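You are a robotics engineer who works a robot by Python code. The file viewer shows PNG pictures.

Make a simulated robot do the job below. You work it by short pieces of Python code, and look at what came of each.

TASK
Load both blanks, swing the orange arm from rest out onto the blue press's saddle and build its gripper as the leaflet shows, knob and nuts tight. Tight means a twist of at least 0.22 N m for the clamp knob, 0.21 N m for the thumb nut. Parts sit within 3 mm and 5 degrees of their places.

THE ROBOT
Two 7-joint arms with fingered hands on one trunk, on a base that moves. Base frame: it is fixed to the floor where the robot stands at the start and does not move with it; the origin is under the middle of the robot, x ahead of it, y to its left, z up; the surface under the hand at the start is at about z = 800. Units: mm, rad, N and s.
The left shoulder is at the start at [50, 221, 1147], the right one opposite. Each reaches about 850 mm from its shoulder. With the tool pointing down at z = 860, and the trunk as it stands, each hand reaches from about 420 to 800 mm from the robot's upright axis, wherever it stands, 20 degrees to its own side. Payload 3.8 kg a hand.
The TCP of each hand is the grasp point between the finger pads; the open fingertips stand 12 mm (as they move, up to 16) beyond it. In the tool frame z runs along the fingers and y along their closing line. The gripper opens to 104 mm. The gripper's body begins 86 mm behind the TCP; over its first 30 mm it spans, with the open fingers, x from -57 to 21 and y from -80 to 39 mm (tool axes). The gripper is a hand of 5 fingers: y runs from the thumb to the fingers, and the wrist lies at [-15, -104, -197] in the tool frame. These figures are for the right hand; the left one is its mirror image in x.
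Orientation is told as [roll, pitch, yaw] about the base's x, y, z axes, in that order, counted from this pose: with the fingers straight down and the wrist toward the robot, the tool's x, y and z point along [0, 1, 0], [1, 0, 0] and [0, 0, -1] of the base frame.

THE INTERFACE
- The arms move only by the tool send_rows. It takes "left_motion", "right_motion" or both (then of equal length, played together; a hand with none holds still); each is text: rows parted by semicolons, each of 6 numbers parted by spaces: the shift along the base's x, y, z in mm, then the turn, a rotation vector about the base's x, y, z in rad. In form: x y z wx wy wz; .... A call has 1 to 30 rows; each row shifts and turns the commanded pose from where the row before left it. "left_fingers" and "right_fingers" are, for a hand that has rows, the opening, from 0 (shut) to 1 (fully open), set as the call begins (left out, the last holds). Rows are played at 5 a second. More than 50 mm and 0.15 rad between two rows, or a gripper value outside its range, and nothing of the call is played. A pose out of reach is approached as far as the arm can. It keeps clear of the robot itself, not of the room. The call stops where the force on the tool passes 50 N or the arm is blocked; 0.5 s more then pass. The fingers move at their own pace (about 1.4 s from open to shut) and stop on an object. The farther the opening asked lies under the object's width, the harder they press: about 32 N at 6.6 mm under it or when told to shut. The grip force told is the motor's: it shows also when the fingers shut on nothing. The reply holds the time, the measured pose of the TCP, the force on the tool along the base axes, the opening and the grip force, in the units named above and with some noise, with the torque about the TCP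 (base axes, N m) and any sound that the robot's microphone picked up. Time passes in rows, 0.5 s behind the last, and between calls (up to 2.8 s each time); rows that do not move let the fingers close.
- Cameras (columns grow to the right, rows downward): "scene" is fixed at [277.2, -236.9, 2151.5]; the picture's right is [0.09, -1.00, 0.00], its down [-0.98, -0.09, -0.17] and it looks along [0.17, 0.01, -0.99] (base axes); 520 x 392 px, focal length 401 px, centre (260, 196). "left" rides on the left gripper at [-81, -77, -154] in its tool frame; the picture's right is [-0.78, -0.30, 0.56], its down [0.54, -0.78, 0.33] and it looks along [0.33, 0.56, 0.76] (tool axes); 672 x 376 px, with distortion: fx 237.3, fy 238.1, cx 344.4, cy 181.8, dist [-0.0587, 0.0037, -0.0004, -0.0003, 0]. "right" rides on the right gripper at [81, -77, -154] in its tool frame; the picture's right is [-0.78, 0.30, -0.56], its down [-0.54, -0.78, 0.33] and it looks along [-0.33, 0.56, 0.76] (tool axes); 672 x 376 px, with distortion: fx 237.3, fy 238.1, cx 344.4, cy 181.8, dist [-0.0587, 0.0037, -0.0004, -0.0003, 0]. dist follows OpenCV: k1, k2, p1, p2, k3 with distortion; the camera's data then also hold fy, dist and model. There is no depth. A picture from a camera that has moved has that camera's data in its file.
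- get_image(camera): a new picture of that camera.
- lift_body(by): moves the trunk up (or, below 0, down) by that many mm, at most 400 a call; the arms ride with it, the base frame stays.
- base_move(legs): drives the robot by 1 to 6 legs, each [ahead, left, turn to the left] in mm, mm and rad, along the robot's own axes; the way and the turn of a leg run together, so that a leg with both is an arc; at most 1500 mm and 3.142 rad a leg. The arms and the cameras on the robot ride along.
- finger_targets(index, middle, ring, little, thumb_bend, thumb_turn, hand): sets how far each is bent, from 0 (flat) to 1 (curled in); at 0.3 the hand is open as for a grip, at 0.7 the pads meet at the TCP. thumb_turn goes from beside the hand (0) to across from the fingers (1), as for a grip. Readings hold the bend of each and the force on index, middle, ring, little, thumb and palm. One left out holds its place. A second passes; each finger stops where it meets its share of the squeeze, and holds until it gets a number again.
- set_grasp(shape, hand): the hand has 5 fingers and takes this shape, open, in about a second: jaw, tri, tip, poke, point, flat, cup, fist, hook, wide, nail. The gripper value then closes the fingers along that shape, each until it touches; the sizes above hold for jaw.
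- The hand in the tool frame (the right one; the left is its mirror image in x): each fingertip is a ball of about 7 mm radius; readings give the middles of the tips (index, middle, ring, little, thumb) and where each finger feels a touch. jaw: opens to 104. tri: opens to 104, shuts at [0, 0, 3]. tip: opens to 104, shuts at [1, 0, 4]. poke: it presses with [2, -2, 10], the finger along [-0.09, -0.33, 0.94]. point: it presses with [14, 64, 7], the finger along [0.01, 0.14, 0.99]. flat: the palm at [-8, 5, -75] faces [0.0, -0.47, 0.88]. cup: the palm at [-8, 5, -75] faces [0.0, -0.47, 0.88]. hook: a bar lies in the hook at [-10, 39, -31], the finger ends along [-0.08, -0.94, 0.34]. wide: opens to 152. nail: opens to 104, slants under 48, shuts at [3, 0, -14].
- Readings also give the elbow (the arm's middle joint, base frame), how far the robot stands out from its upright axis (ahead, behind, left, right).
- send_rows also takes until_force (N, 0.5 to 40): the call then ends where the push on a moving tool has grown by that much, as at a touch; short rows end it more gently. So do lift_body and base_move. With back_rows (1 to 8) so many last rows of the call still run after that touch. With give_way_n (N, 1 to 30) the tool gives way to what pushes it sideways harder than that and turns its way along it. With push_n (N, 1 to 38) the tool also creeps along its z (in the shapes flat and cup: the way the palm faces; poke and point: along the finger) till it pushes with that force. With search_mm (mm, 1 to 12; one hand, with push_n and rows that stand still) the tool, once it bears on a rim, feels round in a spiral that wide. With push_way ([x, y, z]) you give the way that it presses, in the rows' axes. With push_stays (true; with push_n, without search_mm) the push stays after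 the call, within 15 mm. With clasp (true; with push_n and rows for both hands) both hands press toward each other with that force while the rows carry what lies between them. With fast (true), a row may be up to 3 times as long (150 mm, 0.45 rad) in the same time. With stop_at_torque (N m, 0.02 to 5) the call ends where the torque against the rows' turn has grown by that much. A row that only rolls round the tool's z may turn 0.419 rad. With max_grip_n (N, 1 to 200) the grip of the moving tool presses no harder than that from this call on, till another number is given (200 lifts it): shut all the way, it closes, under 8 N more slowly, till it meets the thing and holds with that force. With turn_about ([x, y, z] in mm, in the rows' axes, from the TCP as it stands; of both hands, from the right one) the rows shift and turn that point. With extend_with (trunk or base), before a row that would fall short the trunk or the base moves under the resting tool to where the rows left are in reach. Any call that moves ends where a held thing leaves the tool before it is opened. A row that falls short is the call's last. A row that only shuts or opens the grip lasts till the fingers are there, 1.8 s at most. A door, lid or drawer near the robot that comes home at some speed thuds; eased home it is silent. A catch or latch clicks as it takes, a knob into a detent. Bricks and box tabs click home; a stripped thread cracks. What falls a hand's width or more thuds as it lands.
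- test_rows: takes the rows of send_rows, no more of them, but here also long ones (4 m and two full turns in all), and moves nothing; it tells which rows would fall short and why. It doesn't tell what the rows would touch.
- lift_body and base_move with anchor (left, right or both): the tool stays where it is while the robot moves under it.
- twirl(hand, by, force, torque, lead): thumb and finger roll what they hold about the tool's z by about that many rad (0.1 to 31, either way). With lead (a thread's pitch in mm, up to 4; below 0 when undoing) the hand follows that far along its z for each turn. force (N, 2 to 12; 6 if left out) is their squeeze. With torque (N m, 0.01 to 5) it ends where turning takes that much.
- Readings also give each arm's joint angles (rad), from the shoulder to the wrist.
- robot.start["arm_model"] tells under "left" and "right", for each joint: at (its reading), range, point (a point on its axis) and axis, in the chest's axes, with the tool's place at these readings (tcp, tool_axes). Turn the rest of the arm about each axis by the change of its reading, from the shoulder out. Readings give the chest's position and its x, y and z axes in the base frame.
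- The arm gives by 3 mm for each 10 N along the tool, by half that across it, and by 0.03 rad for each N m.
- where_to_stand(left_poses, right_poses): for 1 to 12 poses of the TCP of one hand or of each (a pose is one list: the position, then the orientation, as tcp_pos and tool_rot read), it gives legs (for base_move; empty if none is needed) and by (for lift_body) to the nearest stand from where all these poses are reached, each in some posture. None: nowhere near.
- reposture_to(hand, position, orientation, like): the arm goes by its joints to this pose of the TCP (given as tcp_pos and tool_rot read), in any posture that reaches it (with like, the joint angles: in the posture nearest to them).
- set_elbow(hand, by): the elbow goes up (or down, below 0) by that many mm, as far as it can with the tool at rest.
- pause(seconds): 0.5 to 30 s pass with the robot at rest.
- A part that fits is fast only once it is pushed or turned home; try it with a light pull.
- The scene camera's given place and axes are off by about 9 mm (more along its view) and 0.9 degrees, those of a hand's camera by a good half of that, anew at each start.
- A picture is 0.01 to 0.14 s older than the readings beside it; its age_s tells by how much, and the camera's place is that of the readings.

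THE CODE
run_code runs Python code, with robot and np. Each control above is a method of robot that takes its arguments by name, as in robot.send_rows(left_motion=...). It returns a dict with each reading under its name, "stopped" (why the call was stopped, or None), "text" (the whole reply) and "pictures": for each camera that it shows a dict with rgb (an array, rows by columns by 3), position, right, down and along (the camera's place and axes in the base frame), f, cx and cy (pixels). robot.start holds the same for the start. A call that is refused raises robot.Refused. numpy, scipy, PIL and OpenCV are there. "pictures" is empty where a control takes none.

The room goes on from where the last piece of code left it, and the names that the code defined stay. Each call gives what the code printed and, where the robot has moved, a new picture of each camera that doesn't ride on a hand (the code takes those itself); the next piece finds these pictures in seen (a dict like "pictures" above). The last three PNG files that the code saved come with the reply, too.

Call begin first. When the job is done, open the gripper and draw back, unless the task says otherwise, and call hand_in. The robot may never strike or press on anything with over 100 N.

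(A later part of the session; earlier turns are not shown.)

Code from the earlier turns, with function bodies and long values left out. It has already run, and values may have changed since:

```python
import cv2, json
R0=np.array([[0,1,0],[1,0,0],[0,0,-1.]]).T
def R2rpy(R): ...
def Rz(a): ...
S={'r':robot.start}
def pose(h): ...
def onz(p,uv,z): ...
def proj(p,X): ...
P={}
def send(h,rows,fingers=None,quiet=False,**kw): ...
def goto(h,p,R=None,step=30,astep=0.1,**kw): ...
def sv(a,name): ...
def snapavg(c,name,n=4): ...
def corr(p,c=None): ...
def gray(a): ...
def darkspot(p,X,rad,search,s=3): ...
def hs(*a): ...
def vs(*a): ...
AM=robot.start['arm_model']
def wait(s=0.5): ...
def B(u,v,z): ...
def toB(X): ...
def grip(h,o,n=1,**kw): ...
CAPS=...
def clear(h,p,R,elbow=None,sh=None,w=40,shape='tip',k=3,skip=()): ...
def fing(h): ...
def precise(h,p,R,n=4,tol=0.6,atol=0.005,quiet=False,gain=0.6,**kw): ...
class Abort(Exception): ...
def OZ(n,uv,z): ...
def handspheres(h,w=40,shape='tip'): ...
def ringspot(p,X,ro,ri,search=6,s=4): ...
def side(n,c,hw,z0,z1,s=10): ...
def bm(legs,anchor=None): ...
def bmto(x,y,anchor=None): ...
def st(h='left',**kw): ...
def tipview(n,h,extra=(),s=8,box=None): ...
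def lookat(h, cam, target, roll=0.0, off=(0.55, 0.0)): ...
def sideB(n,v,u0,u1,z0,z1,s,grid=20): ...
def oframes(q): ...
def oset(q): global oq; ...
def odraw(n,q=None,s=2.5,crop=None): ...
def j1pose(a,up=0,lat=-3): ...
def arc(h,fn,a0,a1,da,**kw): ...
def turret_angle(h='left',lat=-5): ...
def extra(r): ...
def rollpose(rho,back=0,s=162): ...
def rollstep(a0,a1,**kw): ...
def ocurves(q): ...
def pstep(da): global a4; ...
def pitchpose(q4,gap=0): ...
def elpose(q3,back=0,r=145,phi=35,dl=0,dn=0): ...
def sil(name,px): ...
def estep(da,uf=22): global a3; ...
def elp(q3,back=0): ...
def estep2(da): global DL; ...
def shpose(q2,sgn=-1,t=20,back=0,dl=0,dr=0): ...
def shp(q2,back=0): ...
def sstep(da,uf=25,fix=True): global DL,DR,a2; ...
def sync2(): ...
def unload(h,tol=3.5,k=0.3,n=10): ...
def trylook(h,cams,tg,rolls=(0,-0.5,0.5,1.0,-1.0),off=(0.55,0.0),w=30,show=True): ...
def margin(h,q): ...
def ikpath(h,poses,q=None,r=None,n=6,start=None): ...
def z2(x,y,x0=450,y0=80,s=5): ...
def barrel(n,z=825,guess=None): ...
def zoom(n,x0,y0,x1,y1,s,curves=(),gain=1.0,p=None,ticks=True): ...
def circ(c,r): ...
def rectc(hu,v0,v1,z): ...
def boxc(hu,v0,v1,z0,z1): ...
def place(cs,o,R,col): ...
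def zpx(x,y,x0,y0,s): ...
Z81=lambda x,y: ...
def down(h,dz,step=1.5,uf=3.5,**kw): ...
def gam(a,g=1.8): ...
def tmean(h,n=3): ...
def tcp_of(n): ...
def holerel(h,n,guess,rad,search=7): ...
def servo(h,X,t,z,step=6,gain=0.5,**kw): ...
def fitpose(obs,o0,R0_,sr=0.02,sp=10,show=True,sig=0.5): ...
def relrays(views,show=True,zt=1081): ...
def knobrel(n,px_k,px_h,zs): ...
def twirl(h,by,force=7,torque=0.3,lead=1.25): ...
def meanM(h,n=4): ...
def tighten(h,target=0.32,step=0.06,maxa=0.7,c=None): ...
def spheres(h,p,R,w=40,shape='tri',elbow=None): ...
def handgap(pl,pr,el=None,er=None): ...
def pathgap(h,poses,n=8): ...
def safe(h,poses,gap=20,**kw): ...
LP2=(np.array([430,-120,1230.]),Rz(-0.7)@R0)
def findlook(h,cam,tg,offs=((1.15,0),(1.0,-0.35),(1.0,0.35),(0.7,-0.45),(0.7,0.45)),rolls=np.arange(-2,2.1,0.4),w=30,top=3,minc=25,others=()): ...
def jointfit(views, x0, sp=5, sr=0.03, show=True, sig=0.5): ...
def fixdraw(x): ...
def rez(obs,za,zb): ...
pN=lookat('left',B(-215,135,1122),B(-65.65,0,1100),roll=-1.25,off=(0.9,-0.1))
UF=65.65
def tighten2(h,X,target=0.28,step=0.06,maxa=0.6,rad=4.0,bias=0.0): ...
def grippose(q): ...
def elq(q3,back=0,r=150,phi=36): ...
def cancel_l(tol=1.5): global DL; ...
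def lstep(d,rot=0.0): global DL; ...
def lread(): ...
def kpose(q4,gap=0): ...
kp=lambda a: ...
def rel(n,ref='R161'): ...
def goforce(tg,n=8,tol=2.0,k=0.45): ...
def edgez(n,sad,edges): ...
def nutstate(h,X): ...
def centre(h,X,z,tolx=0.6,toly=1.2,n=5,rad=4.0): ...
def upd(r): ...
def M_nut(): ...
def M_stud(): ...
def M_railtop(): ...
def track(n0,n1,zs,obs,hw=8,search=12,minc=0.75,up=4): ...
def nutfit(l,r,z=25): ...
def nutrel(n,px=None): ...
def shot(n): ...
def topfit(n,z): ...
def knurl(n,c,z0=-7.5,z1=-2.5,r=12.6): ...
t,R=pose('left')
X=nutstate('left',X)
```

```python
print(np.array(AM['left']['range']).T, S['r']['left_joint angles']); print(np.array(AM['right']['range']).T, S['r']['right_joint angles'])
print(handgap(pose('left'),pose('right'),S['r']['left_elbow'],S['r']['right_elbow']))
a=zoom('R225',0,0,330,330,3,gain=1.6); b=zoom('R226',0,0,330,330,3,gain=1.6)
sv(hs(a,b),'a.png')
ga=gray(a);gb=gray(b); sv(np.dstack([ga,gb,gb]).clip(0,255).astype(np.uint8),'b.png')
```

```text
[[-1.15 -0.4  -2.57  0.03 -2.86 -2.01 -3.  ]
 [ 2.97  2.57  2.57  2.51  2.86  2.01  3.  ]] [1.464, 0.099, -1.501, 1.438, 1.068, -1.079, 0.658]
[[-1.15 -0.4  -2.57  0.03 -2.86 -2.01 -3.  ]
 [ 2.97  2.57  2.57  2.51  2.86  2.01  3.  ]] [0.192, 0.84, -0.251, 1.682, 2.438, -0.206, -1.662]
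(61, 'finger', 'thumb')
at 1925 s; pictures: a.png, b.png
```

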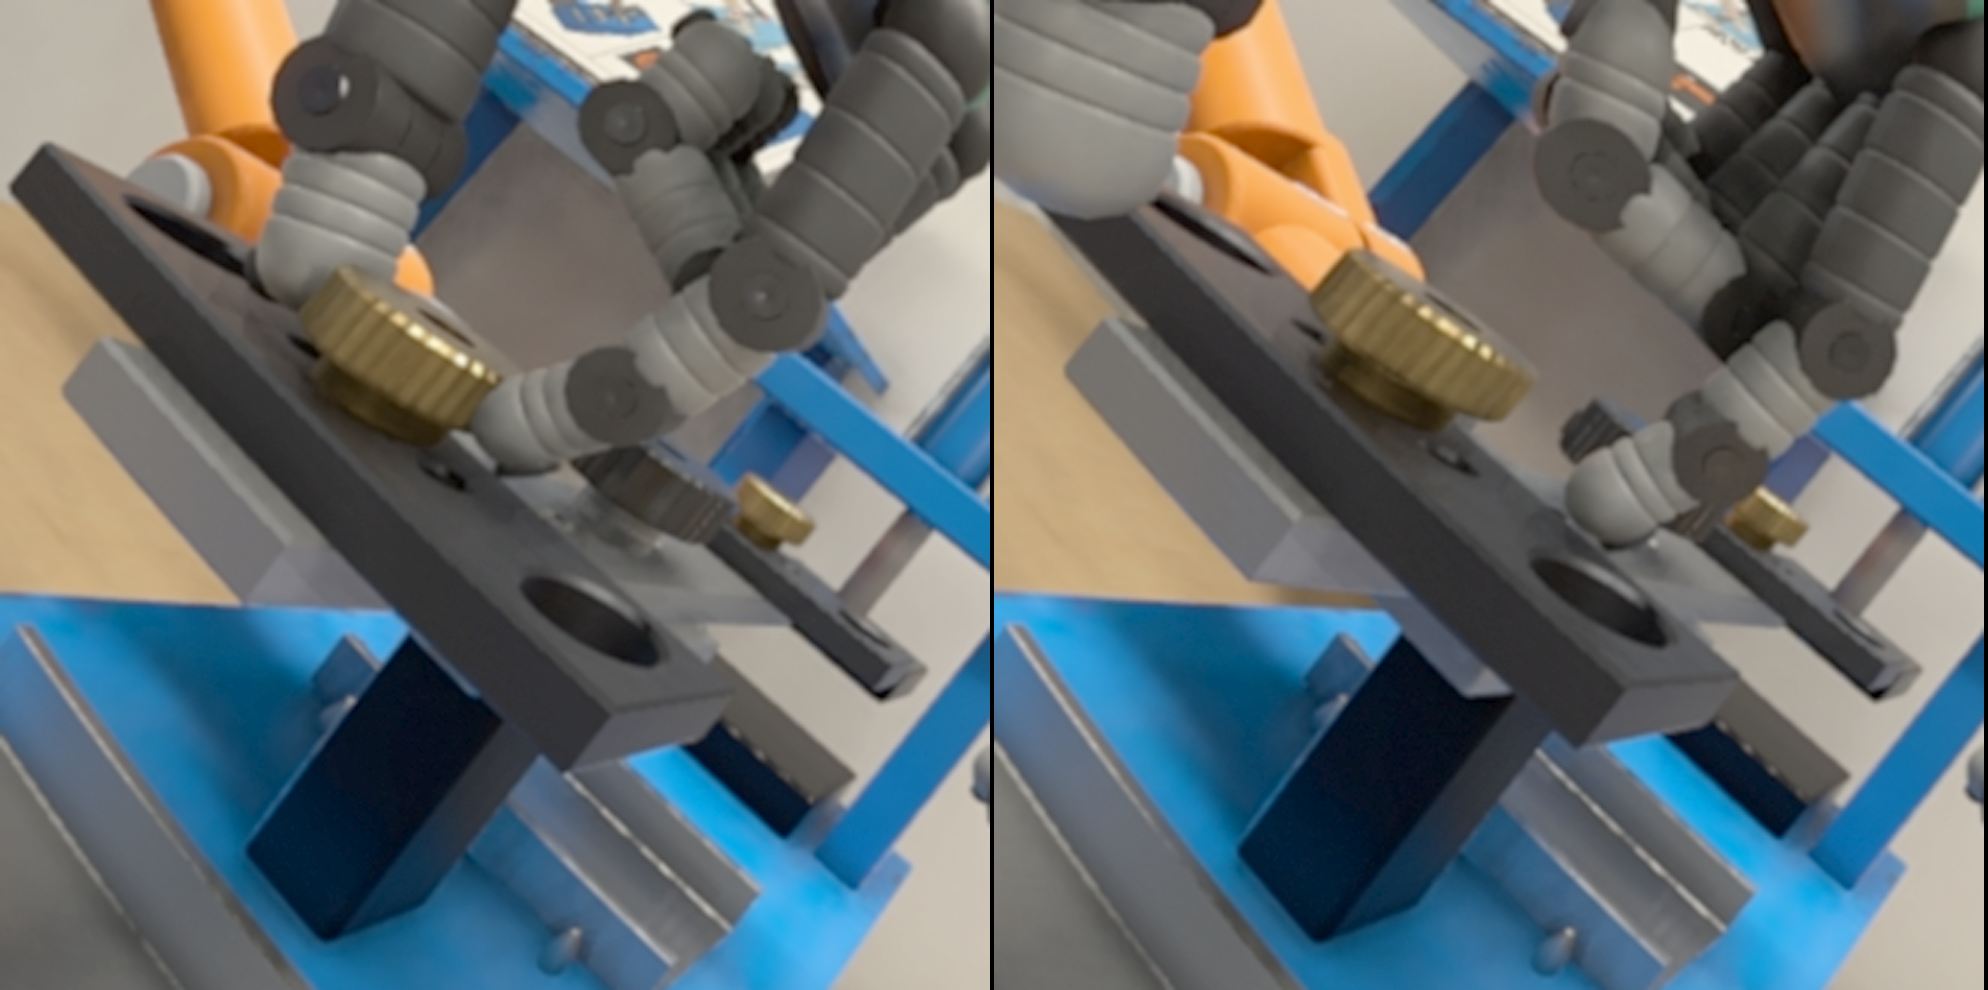

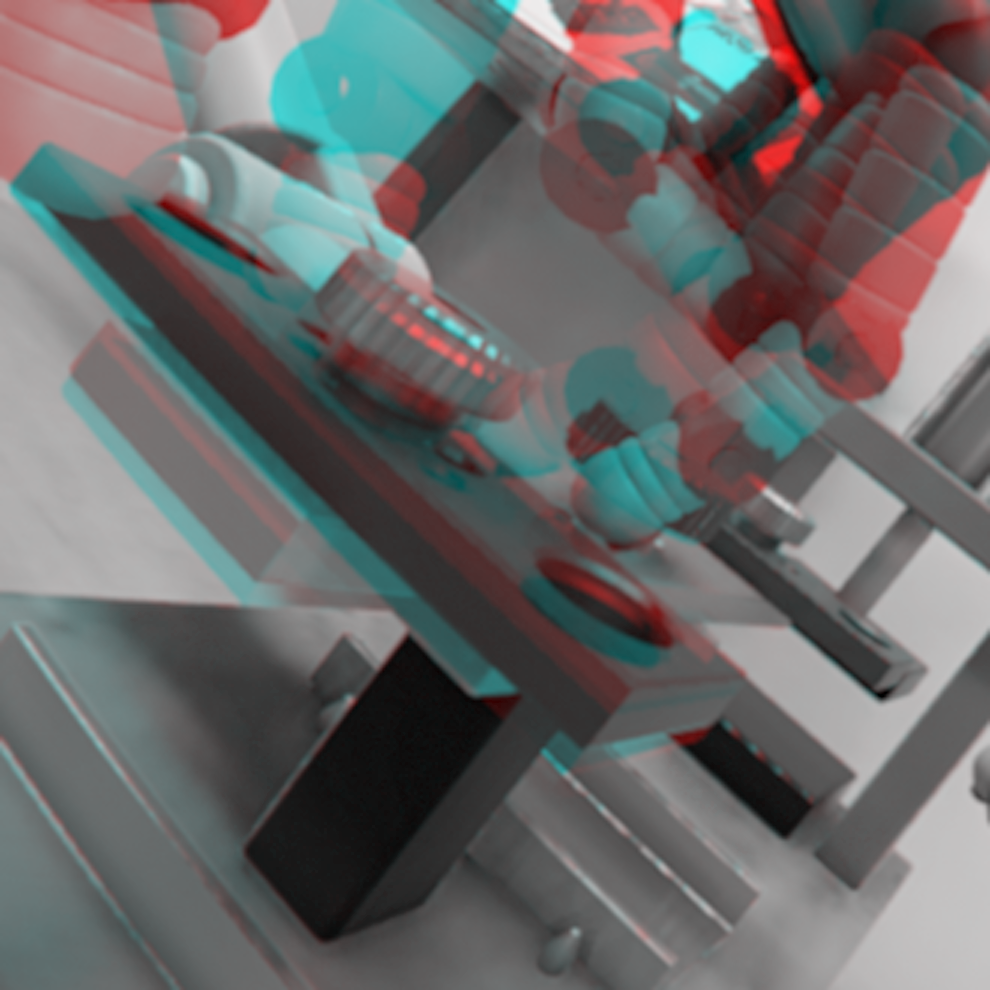

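```python
send('left',[np.r_[0,0,7,0,0,0]]*5,quiet=True,until_force=4)
precise('left',B(-UF,0,1141),Rz(-0.74)@R0,step=6)
def st(tag):
    r=S['r']; print(tag,r['time'],r['left_tcp_pos'],r['left_tool_rot'],r['left_joint angles'],r['chest position'][2])
st('start')
for o in (28,21,15):
    grip('left',o/104,n=3); st('grip')
for i in range(6):
    send('left',[np.r_[0,0,0,0,0,-0.02]]*2,quiet=True); st('turn'); wait(1.0); st(' wait')
for i in range(3):
    send('left',[np.r_[0,0,0,0,0,0.04]]*2,quiet=True); st('back')
for i in range(3):
    send('left',[np.r_[0,0,0,0,0,-0.02]]*2,quiet=True); st('turn')
```

```text
left at [ 441.6 -445.  1141.6] bench [ -65.21   -0.12 1141.6 ] err [-0.43  0.14 -0.6 ] [-0.74  0.68  4.  ] F [-0.1, -0.26, 0.2]
start 1928.1 [441.6, -445.0, 1141.6] [0.001, 0.0, -0.744] [1.511, 0.103, -1.456, 1.426, 1.089, -1.148, 0.689] 1326.2
grip 1929.6 [441.5, -445.1, 1141.6] [0.001, 0.0, -0.744] [1.51, 0.103, -1.454, 1.426, 1.089, -1.148, 0.689] 1326.2
grip 1931.0 [441.5, -445.1, 1141.6] [0.001, 0.0, -0.744] [1.51, 0.103, -1.454, 1.426, 1.089, -1.148, 0.689] 1326.2
grip 1932.4 [441.5, -445.1, 1141.6] [0.001, 0.0, -0.744] [1.51, 0.103, -1.454, 1.426, 1.089, -1.148, 0.689] 1326.2
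turn 1933.2 [442.0, -444.6, 1141.7] [0.001, -0.001, -0.776] [1.506, 0.106, -1.449, 1.421, 1.107, -1.138, 0.646] 1326.2
 wait 1934.2 [442.1, -444.5, 1141.6] [0.001, -0.001, -0.776] [1.506, 0.108, -1.449, 1.421, 1.107, -1.136, 0.646] 1326.2
turn 1934.7 [442.1, -445.0, 1141.8] [0.003, 0.0, -0.816] [1.503, 0.11, -1.442, 1.412, 1.129, -1.124, 0.588] 1326.2
 wait 1935.7 [441.7, -446.4, 1140.2] [0.003, 0.0, -0.816] [1.503, 0.11, -1.442, 1.412, 1.129, -1.124, 0.588] 1326.2
turn 1936.5 [441.8, -445.9, 1140.5] [0.003, -0.001, -0.856] [1.497, 0.113, -1.435, 1.407, 1.154, -1.114, 0.532] 1326.2
 wait 1937.5 [441.8, -446.0, 1140.6] [0.003, -0.001, -0.856] [1.497, 0.113, -1.435, 1.407, 1.152, -1.114, 0.534] 1326.2
turn 1938.3 [441.3, -446.4, 1140.7] [0.003, 0.0, -0.897] [1.492, 0.115, -1.426, 1.398, 1.178, -1.103, 0.475] 1326.2
 wait 1939.3 [441.7, -445.0, 1142.3] [0.005, 0.0, -0.897] [1.492, 0.115, -1.426, 1.398, 1.178, -1.103, 0.475] 1326.2
turn 1940.0 [442.0, -444.5, 1142.2] [0.003, 0.003, -0.939] [1.501, 0.12, -1.436, 1.389, 1.218, -1.08, 0.421] 1326.3
 wait 1941.0 [441.7, -444.6, 1142.2] [0.002, 0.003, -0.939] [1.501, 0.12, -1.436, 1.391, 1.218, -1.082, 0.421] 1326.3
turn 1941.7 [441.7, -446.0, 1141.7] [0.0, -0.006, -0.98] [1.492, 0.126, -1.426, 1.382, 1.243, -1.068, 0.36] 1326.3
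 wait 1942.7 [441.8, -446.1, 1141.2] [0.0, -0.006, -0.98] [1.492, 0.126, -1.426, 1.382, 1.243, -1.066, 0.36] 1326.3
back 1943.7 [440.2, -445.6, 1141.7] [-0.002, -0.006, -0.899] [1.499, 0.124, -1.438, 1.405, 1.185, -1.086, 0.482] 1326.3
back 1944.3 [441.1, -446.3, 1142.9] [0.002, -0.001, -0.824] [1.51, 0.112, -1.449, 1.41, 1.141, -1.115, 0.581] 1326.3
back 1945.2 [441.7, -445.9, 1141.1] [-0.002, -0.001, -0.745] [1.515, 0.106, -1.457, 1.428, 1.094, -1.147, 0.689] 1326.3
turn 1946.0 [440.8, -445.1, 1142.4] [0.001, 0.003, -0.781] [1.51, 0.106, -1.452, 1.417, 1.115, -1.133, 0.635] 1326.3
turn 1946.8 [441.5, -445.1, 1140.1] [0.001, -0.001, -0.822] [1.504, 0.112, -1.445, 1.412, 1.136, -1.119, 0.583] 1326.3
turn 1947.5 [442.3, -444.6, 1142.9] [0.001, 0.001, -0.859] [1.499, 0.115, -1.438, 1.407, 1.159, -1.11, 0.529] 1326.3
at 1948 s; pictures: scene
```

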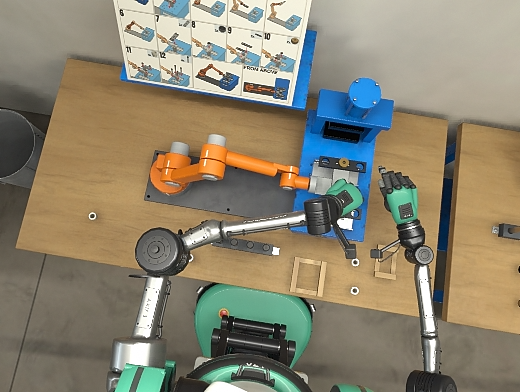

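```python
def tighten3(h,X,target=0.28,step=0.04,maxa=0.6,nm=3):
    a=0; zt=X[2]; t0=pose(h)[0]; log=[]
    while a<maxa-1e-6:
        r=send(h,[np.r_[0,0,0,0,0,-step/2]]*2,quiet=True,until_force=6); a+=step; s=r['stopped']; t,R=pose(h)
        if s or np.linalg.norm((t-t0)[:2])>4.2 or np.linalg.norm(r[h+'_force'])>8.5:
            print('GUARD',s,t-t0,r[h+'_force'],r[h+'_moment']); grip(h,0.42,n=3); return False
        M,F=meanM(h,nm); r=S['r']; snapavg(h,'tmp',2); t,R=pose(h); mx,X=darkspot(corr('tmp'),np.r_[t[:2],zt],4.0,6); o=R.T@(X-t)
        T_=M[2]+np.cross((t-X)/1000*[1,1,0],F)[2]; log.append(T_)
        print('a %.2f yaw %.3f T %.3f'%(a,R2rpy(R)[2],T_),'F',F,'nut in tool',o[:2],'(%.2f)'%mx,'t',t,'w',r[h+'_width'],'ff',[r[h+'_finger forces'][i] for i in(0,4)])
        if mx<0.6 or np.linalg.norm(F)>7.5 or abs(o[0])>3.6:
            print('GUARD2'); grip(h,0.42,n=3); return False
        if len(log)>1 and min(log[-2:])>target: break
    return True
grip('left',0.38,n=4)
t,R=pose('left'); send('left',[np.r_[0,0,0,0,0,0.04]]*3,quiet=True)
X=centre('left',np.r_[B(-UF+1,0,0)[:2],1108.5],1142,tolx=1.0,toly=1.5,n=3)
t,R=pose('left'); send('left',[np.r_[0,0,(1108.0-t[2])/8,0,0,0]]*8,quiet=True,until_force=3); wait(0.6)
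X,t=holerel('left','L227',X,4.0,5); print(pose('left')[1].T@(X-t),t); snapavg('right','R227')
sv(hs(zoom('L227',310,160,400,325,6,gain=1.5),zoom('R227',70,45,220,185,6,gain=1.8)),'a.png')
```

```text
score 0.87 in tool [-1.06 -0.18] t [ 441.8 -445.  1142.9]
score 0.90 in tool [-0.68 -0.03] t [ 441.9 -445.1 1142.4]
L227 score 0.88 hole [ 441.56 -445.16 1108.5 ] minus TCP [0.36 0.24 3.1 ]
[ 0.42  0.09 -3.1 ] [ 441.2 -445.4 1105.4]
at 1954 s; pictures: scene, a.png
```

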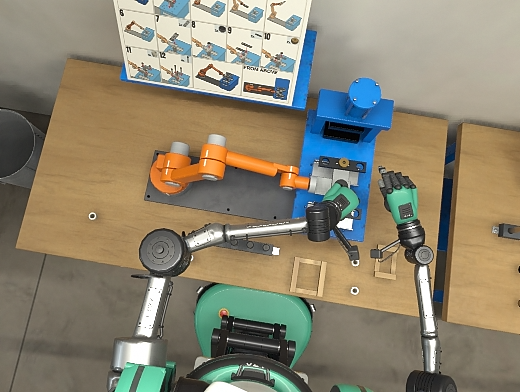

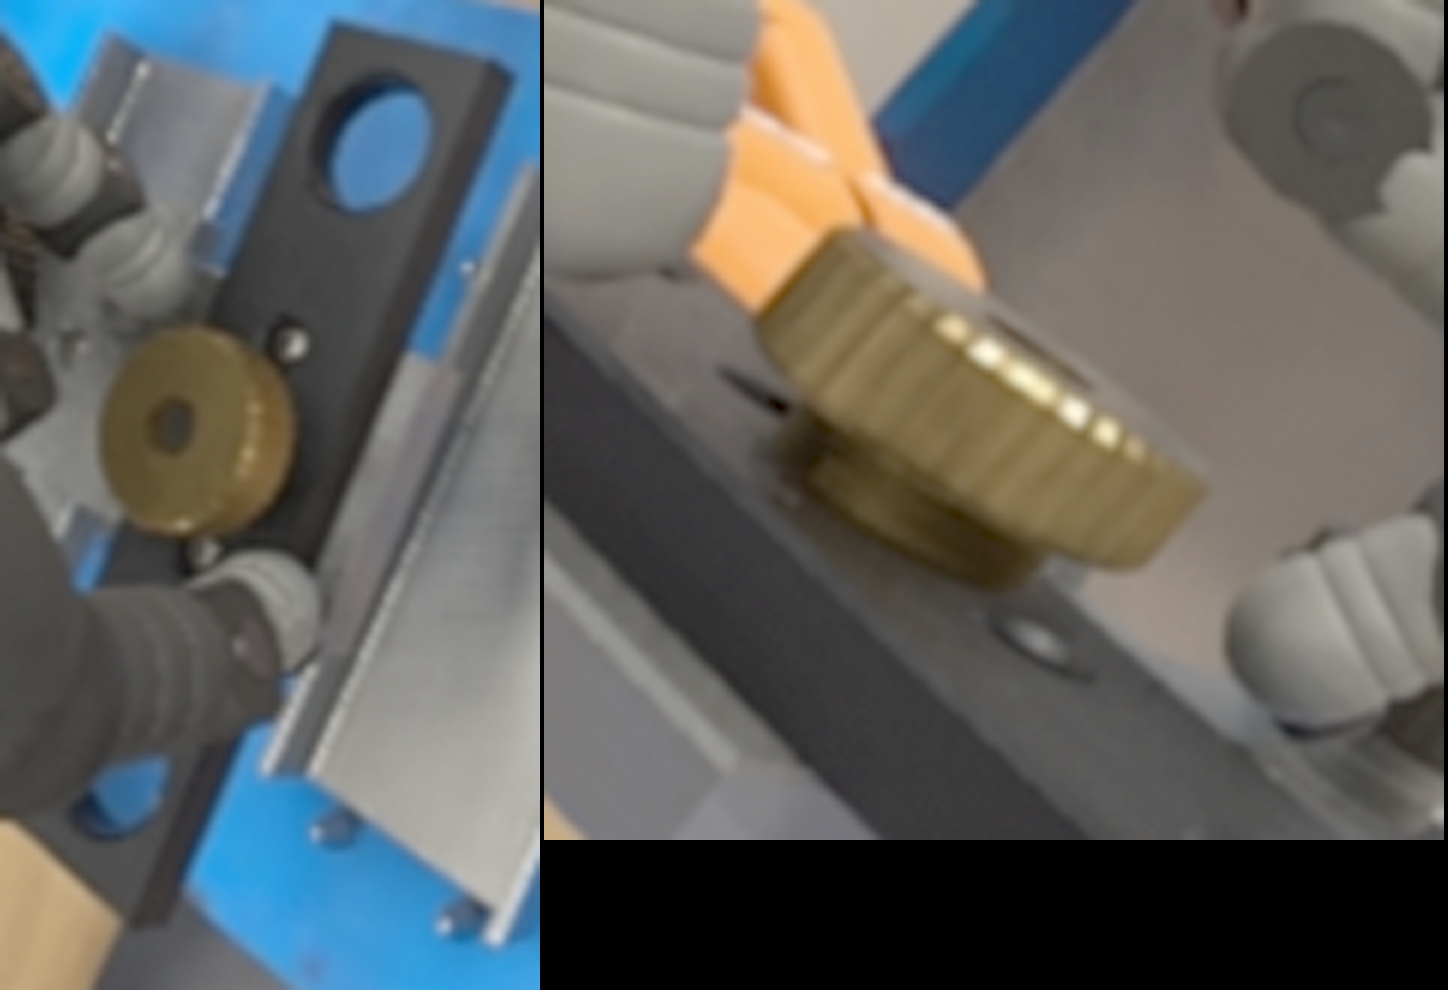

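```python
send('left',[np.r_[0,0,1.4,0,0,0]],quiet=True); wait(0.5)
X[2]=1108.8
for o in (28,24.5,21.3):
    grip('left',o/104,n=3,max_grip_n=24)
X=nutstate('left',X); print(S['r']['left_joint angles'])
snapavg('left','L228'); snapavg('right','R228')
sv(hs(zoom('L228',310,160,400,325,6,gain=1.5),zoom('R228',70,45,220,185,6,gain=1.8)),'a.png')
```

```text
w 22.3 ff [3.1, 0.0, 0.1, 0.1, 4.3] F [-0.86  0.44 -0.02] M [0.   0.   0.04] nut in tool [-0.2  -0.14] (0.95) t [ 440.2 -445.7 1107.8] tips [[0.2, 17.8, 4.3], [0.0, -20.4, 3.1]] [[-0.9, 12.3, 4.1], None, None, None, [1.2, -15.7, 2.3]]
[1.468, 0.105, -1.501, 1.421, 1.049, -1.098, 0.712]
at 1959 s; pictures: scene, a.png
```

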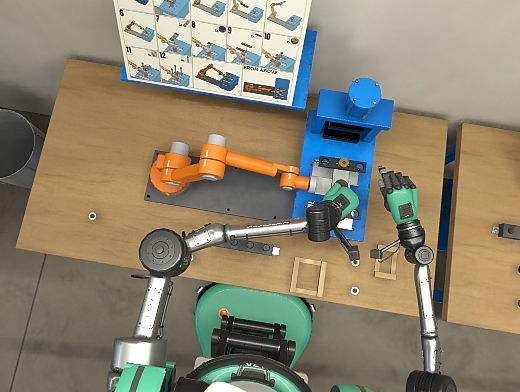

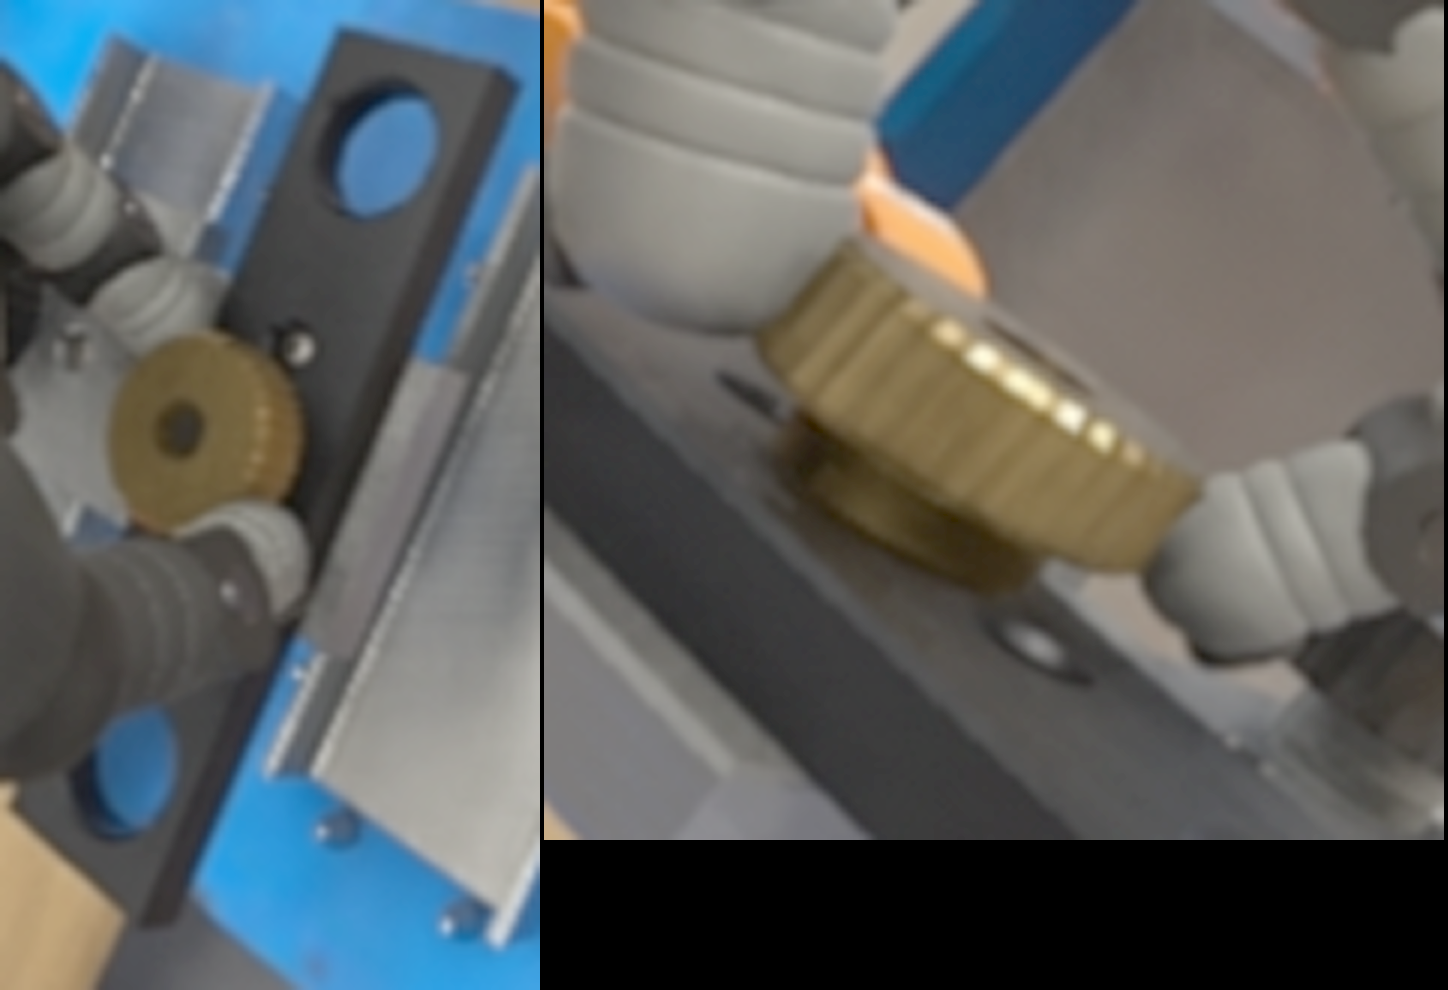

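```python
ok=tighten3('left',X,step=0.02,maxa=0.02,nm=1)
if ok:
    for o in (18.2,15.1):
        grip('left',o/104,n=3,max_grip_n=24)
    X=nutstate('left',X)
    ok=tighten3('left',X,target=0.285,step=0.04,maxa=0.56)
    print(ok,meanM('left',6))
```

```text
a 0.02 yaw -0.757 T 0.050 F [-0.97  0.02 -0.13] nut in tool [-0.78 -0.95] (0.95) t [ 440.6 -445.7 1108.9] w 22.5 ff [7.3, 8.1]
w 16.7 ff [19.3, 0.0, 0.1, 0.0, 14.5] F [-5.14 -2.43 -0.09] M [-0.01  0.01 -0.1 ] nut in tool [3.53 2.1 ] (0.93) t [ 434.5 -449.6 1108.4] tips [[-7.0, 10.2, 2.9], [-0.8, -14.9, 1.8]] [[-3.0, 7.7, 2.6], None, None, None, [-0.2, -10.5, 2.4]]
t=1964.7 left pos [432.6, -453.9, 1108.7] rot [-0.008, -0.003, -0.77] F [-1.7, -6.1, -0.4] M [0.02, 0.03, -0.02] w 10.1 g 12.9 stop: stopped in row 1 (left hand): the force on the tool changed by as much as was asked; the commanded pose now lies on the row's line, as far along as the tool got left joints allow a turn about the tool's z of=[1.396, -1.396] stopped in row 1 (left hand)=the force on the tool changed by as much as was asked; the commanded pose now lies on the row's line, as far along as the tool got
GUARD stopped in row 1 (left hand): the force on the tool changed by as much as was asked; the commanded pose now lies on the row's line, as far along as the tool got [-1.9 -4.3  0.3] [-1.7, -6.1, -0.4] [0.02, 0.03, -0.02]
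False (array([0.01, 0.02, 0.  ]), array([ 0.06, -0.1 , -0.1 ]))
at 1970 s; pictures: scene
```

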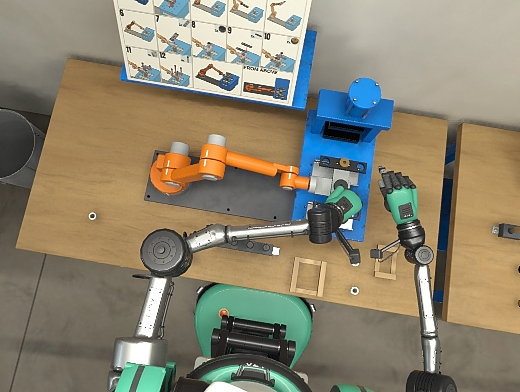

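```python
def holepx(h,n,X,rad=4.0,search=8):
    snapavg(h,n,3); p=corr(n); mx,X=darkspot(p,np.array(X,float),rad,search); px=proj(p,X); return mx,X,(px-[310,160]+0.5)*6-0.5
t,R=pose('left'); print(toB(t),R2rpy(R))
send('left',[np.r_[0,0,7,0,0,0]]*3,quiet=True,until_force=4)
goto('left',np.r_[441.3,-444.6,1129],Rz(-0.72)@R0,step=4,astep=0.04,quiet=True); wait(0.5)
t,R=pose('left'); send('left',[np.r_[0,0,(1107.8-t[2])/6,0,0,0]]*6,quiet=True,until_force=3); wait(0.6)
mx,X,px=holepx('left','L229',np.r_[441,-445,1108.8]); print(mx,px,pose('left')[0]); snapavg('right','R229')
sv(hs(zoom('L229',310,160,400,325,6,gain=1.5),zoom('R229',70,45,220,185,6,gain=1.8)),'a.png')
```

```text
[ -71.82   -8.43 1109.5 ] [-0.01 -0.   -0.77]
0.8817823529243469 [167.19 435.51] [ 441.2 -444.7 1107.5]
at 1975 s; pictures: scene, a.png
```

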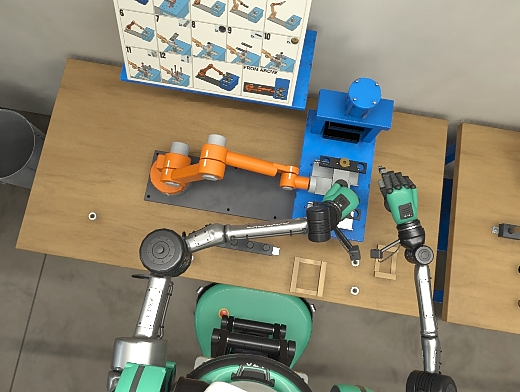

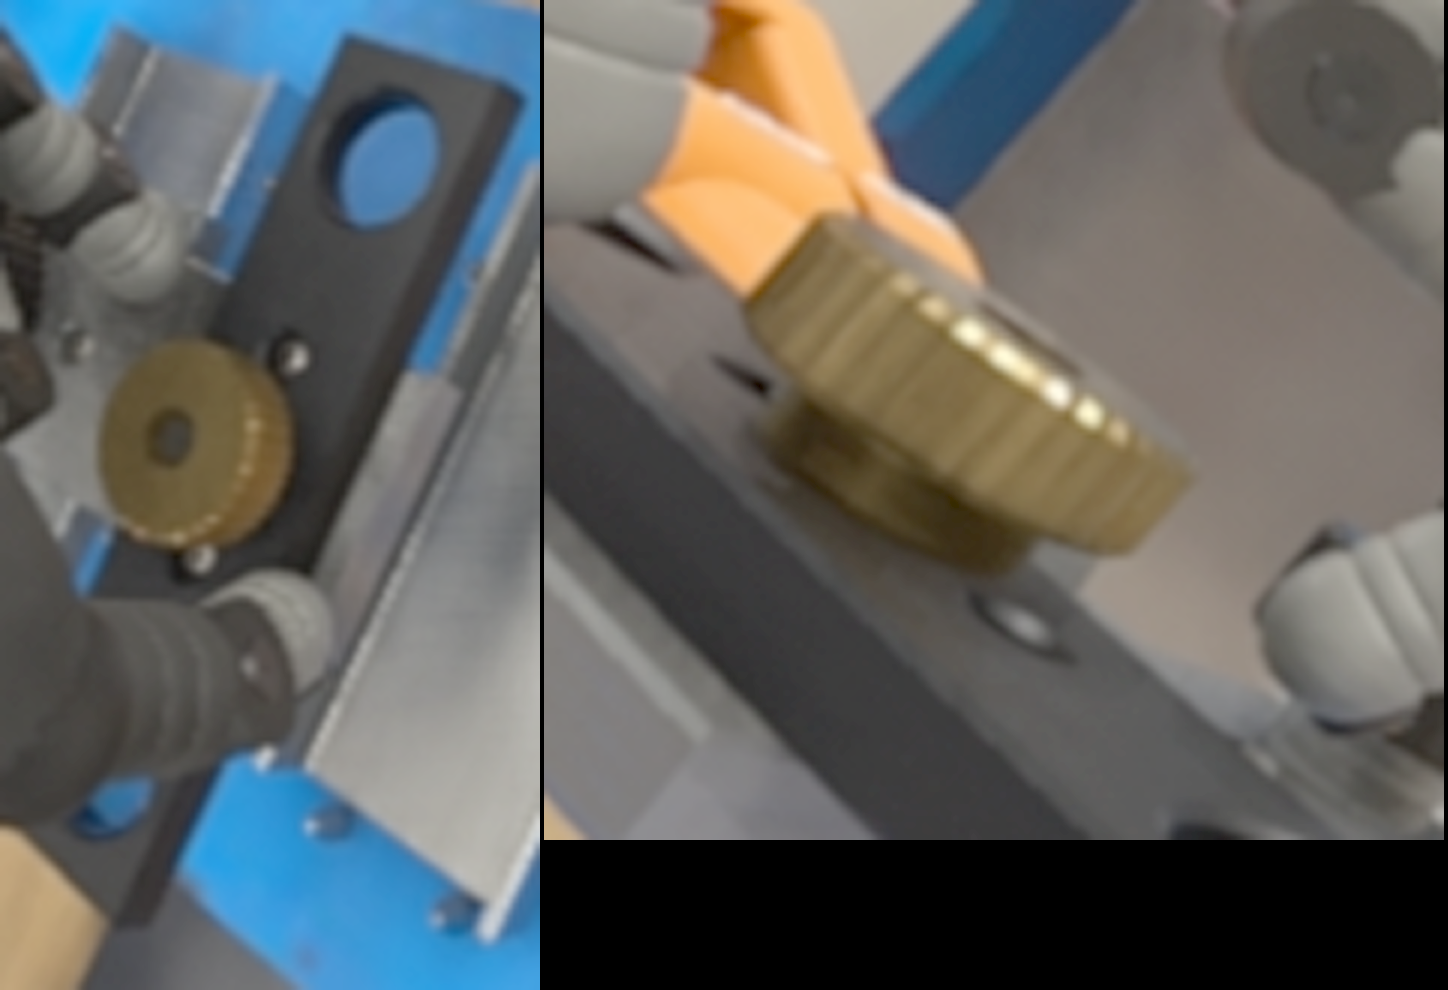

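```python
def pxservo(h,X,tgt,n=5,tol=(5,10),gain=0.6,rad=4.0,dz=0.0):
    for i in range(n):
        mx,X,px=holepx(h,'tmp',X,rad); p=corr('tmp'); d=X-onz(p,zpx(*tgt,310,160,6),X[2]); print('%.2f'%mx,px,'move',d[:2],pose(h)[0])
        if mx<0.6: raise Abort('lost')
        if abs(px[0]-tgt[0])<tol[0] and abs(px[1]-tgt[1])<tol[1]: break
        if i<n-1: send(h,[np.r_[d[:2]*gain,dz,0,0,0]],quiet=True); wait(0.6); dz=0
    return X
X=pxservo('left',X,(192,433),dz=0.6)
for o in (28,24.5,21.3):
    grip('left',o/104,n=3,max_grip_n=24); mx,X,px=holepx('left','L230',X); print(o,px,pose('left')[0])
X=nutstate('left',X); snapavg('right','R230')
sv(hs(zoom('L230',310,160,400,325,6,gain=1.5),zoom('R230',70,45,220,185,6,gain=1.8)),'a.png')
```

```text
0.88 [167.14 435.55] move [3.73 1.79] [ 441.2 -444.7 1107.5]
0.92 [187.42 432.33] move [0.75 0.19] [ 443.2 -443.  1108.5]
28 [188.2  430.47] [ 443.2 -442.9 1108.4]
24.5 [188.19 425.48] [ 442.2 -443.4 1108.6]
21.3 [190.14 424.5 ] [ 442.2 -443.  1108.5]
w 22.3 ff [5.8, 0.0, 0.0, 0.0, 7.6] F [-1.17  1.67 -0.14] M [-0.04 -0.01  0.03] nut in tool [0.31 0.64] (0.95) t [ 441.9 -443.8 1108.9] tips [[0.1, 16.9, 4.3], [-0.1, -20.2, 2.6]] [[-0.6, 12.4, 4.8], None, None, None, [1.6, -14.9, 3.0]]
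at 1980 s; pictures: scene, a.png
```

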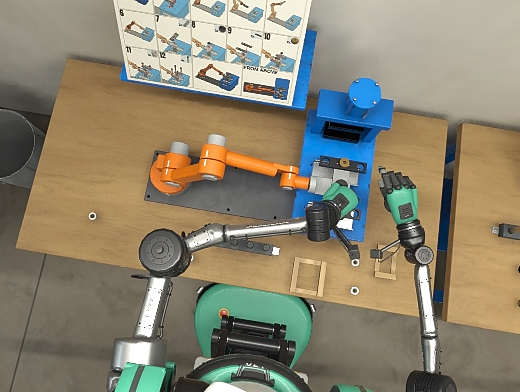

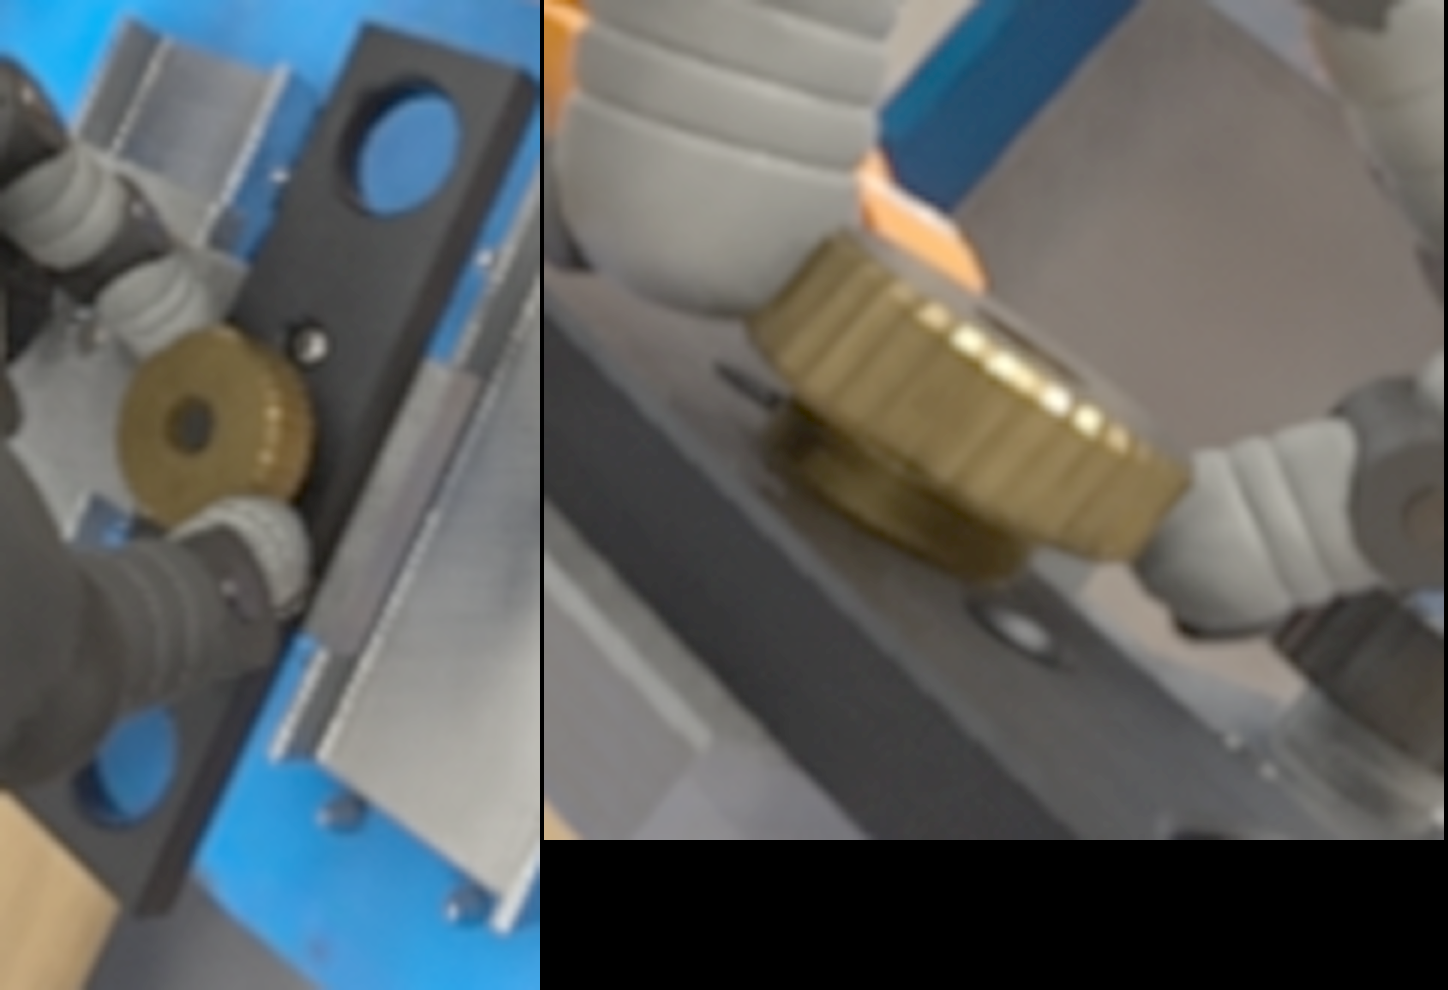

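```python
def tighten4(h,X,px0,target=0.28,step=0.04,maxa=0.6,nm=3):
    a=0; t0=pose(h)[0]; log=[]
    while a<maxa-1e-6:
        r=send(h,[np.r_[0,0,0,0,0,-step/2]]*2,quiet=True); a+=step; s=r['stopped']; t,R=pose(h)
        mx,X2,px=holepx(h,'tmp',X)
        if s or mx<0.6 or abs(px[0]-px0)>24 or np.linalg.norm(r[h+'_force'])>6.5:
            print('GUARD',s,mx,px,t-t0,r[h+'_force'],r[h+'_moment']); grip(h,0.42,n=3); return False
        M,F=meanM(h,nm); r=S['r']; mx,X,px=holepx(h,'tmp',X); log.append(M[2])
        print('a %.2f yaw %.3f T %.3f'%(a,R2rpy(R)[2],M[2]),'F',F,'px',px.round(),'t',t,'w',r[h+'_width'],'ff',[r[h+'_finger forces'][i] for i in(0,4)],'tipx',[r[h+'_fingertips'][i][0] for i in(0,4)])
        if mx<0.6 or np.linalg.norm(F)>6 or abs(px[0]-px0)>24:
            print('GUARD2'); grip(h,0.42,n=3); return False
        if len(log)>1 and min(log[-2:])>target: break
    return True
grip('left',18.2/104,n=3,max_grip_n=24); mx,X,px=holepx('left','L230',X); print(px); X=nutstate('left',X)
if abs(px[0]-190)<14: ok=tighten4('left',X,190,target=0.28,step=0.04,maxa=0.32)
else: grip('left',0.4,n=3)
```

```text
[189.72 425.71]
w 20.7 ff [14.6, 0.1, 0.0, 0.0, 16.8] F [-1.43  1.5  -0.18] M [-0.01 -0.01  0.04] nut in tool [-1.63 -1.25] (0.96) t [ 441.8 -443.8 1108.7] tips [[-0.1, 16.1, 3.8], [-0.3, -20.3, 3.7]] [[-1.3, 11.8, 3.2], None, None, None, [-0.2, -14.4, 3.1]]
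a 0.04 yaw -0.756 T 0.123 F [-0.11  0.51  0.39] px [189. 425.] t [ 442.  -443.3 1108.5] w 21.7 ff [15.6, 15.9] tipx [0.2, -1.6]
a 0.08 yaw -0.799 T 0.090 F [-5.61 -2.21  0.25] px [120. 492.] t [ 442.1 -443.3 1108.4] w 13.6 ff [18.1, 0.1] tipx [-1.8, -6.2]
GUARD2
at 1990 s; pictures: scene
```

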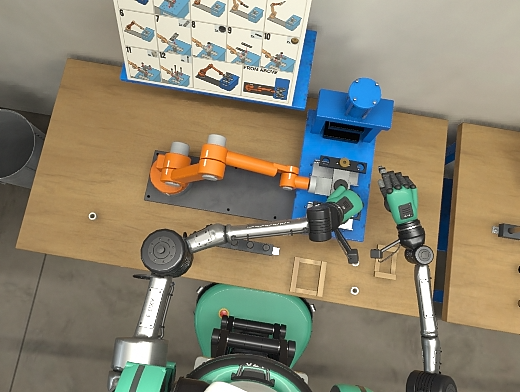

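```python
print(toB(pose('left')[0])); snapavg('right','R231')
send('left',[np.r_[0,0,10,0,0,0]]*6,quiet=True,until_force=4)
CAPS['nutN']=(np.array([-65.65,0,1092.]),np.array([-65.65,0,1094.]),14)
safe('left',[(B(-90,120,1200),Rz(-0.8)@R0),LP2],w=44,shape='tip')
snapavg('right','R232')
sv(hs(zoom('R208',0,0,330,330,3,gain=1.6),zoom('R232',0,0,330,330,3,gain=1.6)),'a.png')
```

```text
[ -74.41  -10.39 1109.9 ]
hand gap (79, 'finger', 'finger')
left [ 424.6 -322.4 1199.7] elbow [262.8, 63.7, 1317.4] [(115, 'railN', 'finger'), (119, 'o_wr', 'finger')]
left [ 428.9 -120.1 1231.8] elbow [161.1, 196.2, 1317.8] [(70, 'o_el', 'finger'), (79, 'o_up', 'finger')]
at 1997 s; pictures: scene, a.png
```

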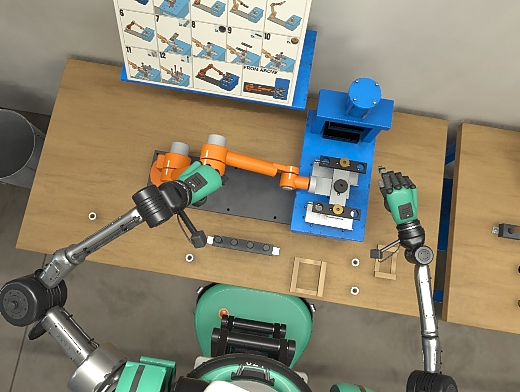

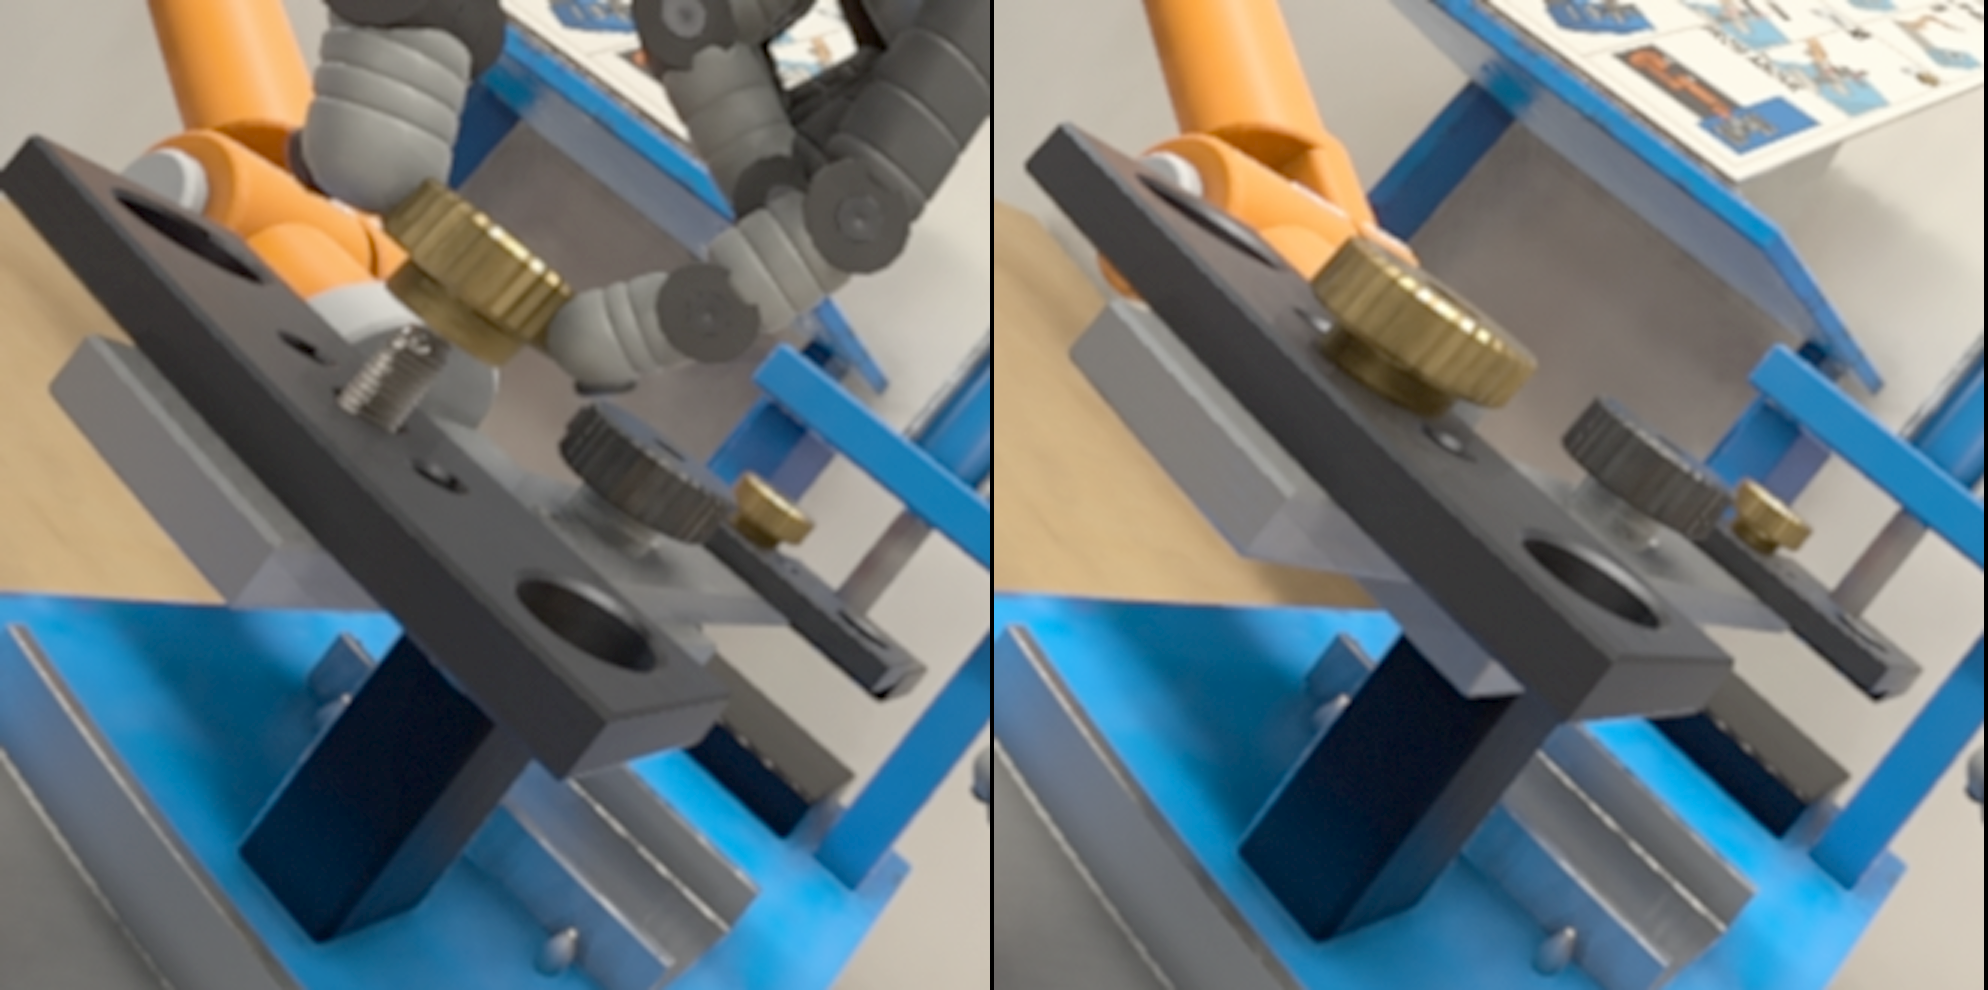

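```python
RT=Rz(0.9)@R0
p,R=pose('right')
safe('right',[(p+np.array([-20,-50,40]),R),(B(-70,-120,1190),RT),(B(-64,1.5,1145),RT)],w=40,shape='tip')
for y in (0.9,0.6,0.3): print(handgap(pN,(B(-64,1.5,1108),Rz(y)@R0)), clear('right',B(-64,1.5,1108),Rz(y)@R0,w=38,skip=('railN','stA','xbar','nutN')))
safe('left',[(pN[0]+np.array([-40,50,50]),pN[1]),pN],w=44,shape='tip')
mx,X,px=holepx('right','R233',np.r_[443,-444,1109.5]); print(mx,X,X-pose('right')[0],px); snapavg('left','L233')
sv(vs(P['R233']['rgb'],P['L233']['rgb']),'a.png')
for n in ('r1','r2','r3'):
    p=corr(n); mx,Xx=darkspot(p,np.array([572,-451.5,1105.]),4,6); print(n,(proj(p,Xx)-[310,160]+0.5)*6-0.5)
```

```text
hand gap (245, 'finger', 'finger')
right [ 521.5 -601.1 1154.6] elbow [-8.2, -717.3, 1159.8] [(113, 'railN', 'thumb'), (116, 'railF', 'thumb')]
right [ 428.7 -564.8 1190.6] elbow [78.8, -739.7, 1263.6] [(106, 'railN', 'finger'), (118, 'nutN', 'finger')]
right [ 443.2 -443.3 1143. ] elbow [128.0, -704.5, 1234.7] [(47, 'nutN', 'finger'), (52, 'knob', 'finger')]
(71, 'finger', 'finger') [(23, 'knob', 'knuckle'), (33, 'o_stud', 'knuckle'), (38, 'o_pl0', 'finger')]
(74, 'finger', 'finger') [(22, 'knob', 'finger'), (33, 'o_stud', 'knuckle'), (34, 'o_pl0', 'finger')]
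(80, 'finger', 'finger') [(14, 'knob', 'finger'), (28, 'o_stud', 'finger'), (33, 'o_pl0', 'finger')]
hand gap (64, 'finger', 'finger')
left [ 447.2 -263.9 1203.8] elbow [127.5, 158.9, 1149.3] [(108, 'o_fore', 'thumb'), (112, 'o_wr', 'thumb')]
left [ 486.5 -312.5 1156. ] elbow [148.5, 100.9, 1119.8] [(37, 'o_wr', 'thumb'), (51, 'o_link', 'thumb')]
0.8493028879165649 [ 443.34 -441.6  1109.5 ] [ -0.56   1.7  -34.2 ] [ 88.4  429.72]
r1 [218.84 405.2 ]
r2 [196.08 383.81]
r3 [207.93 394.07]
at 2008 s; pictures: scene, a.png
```

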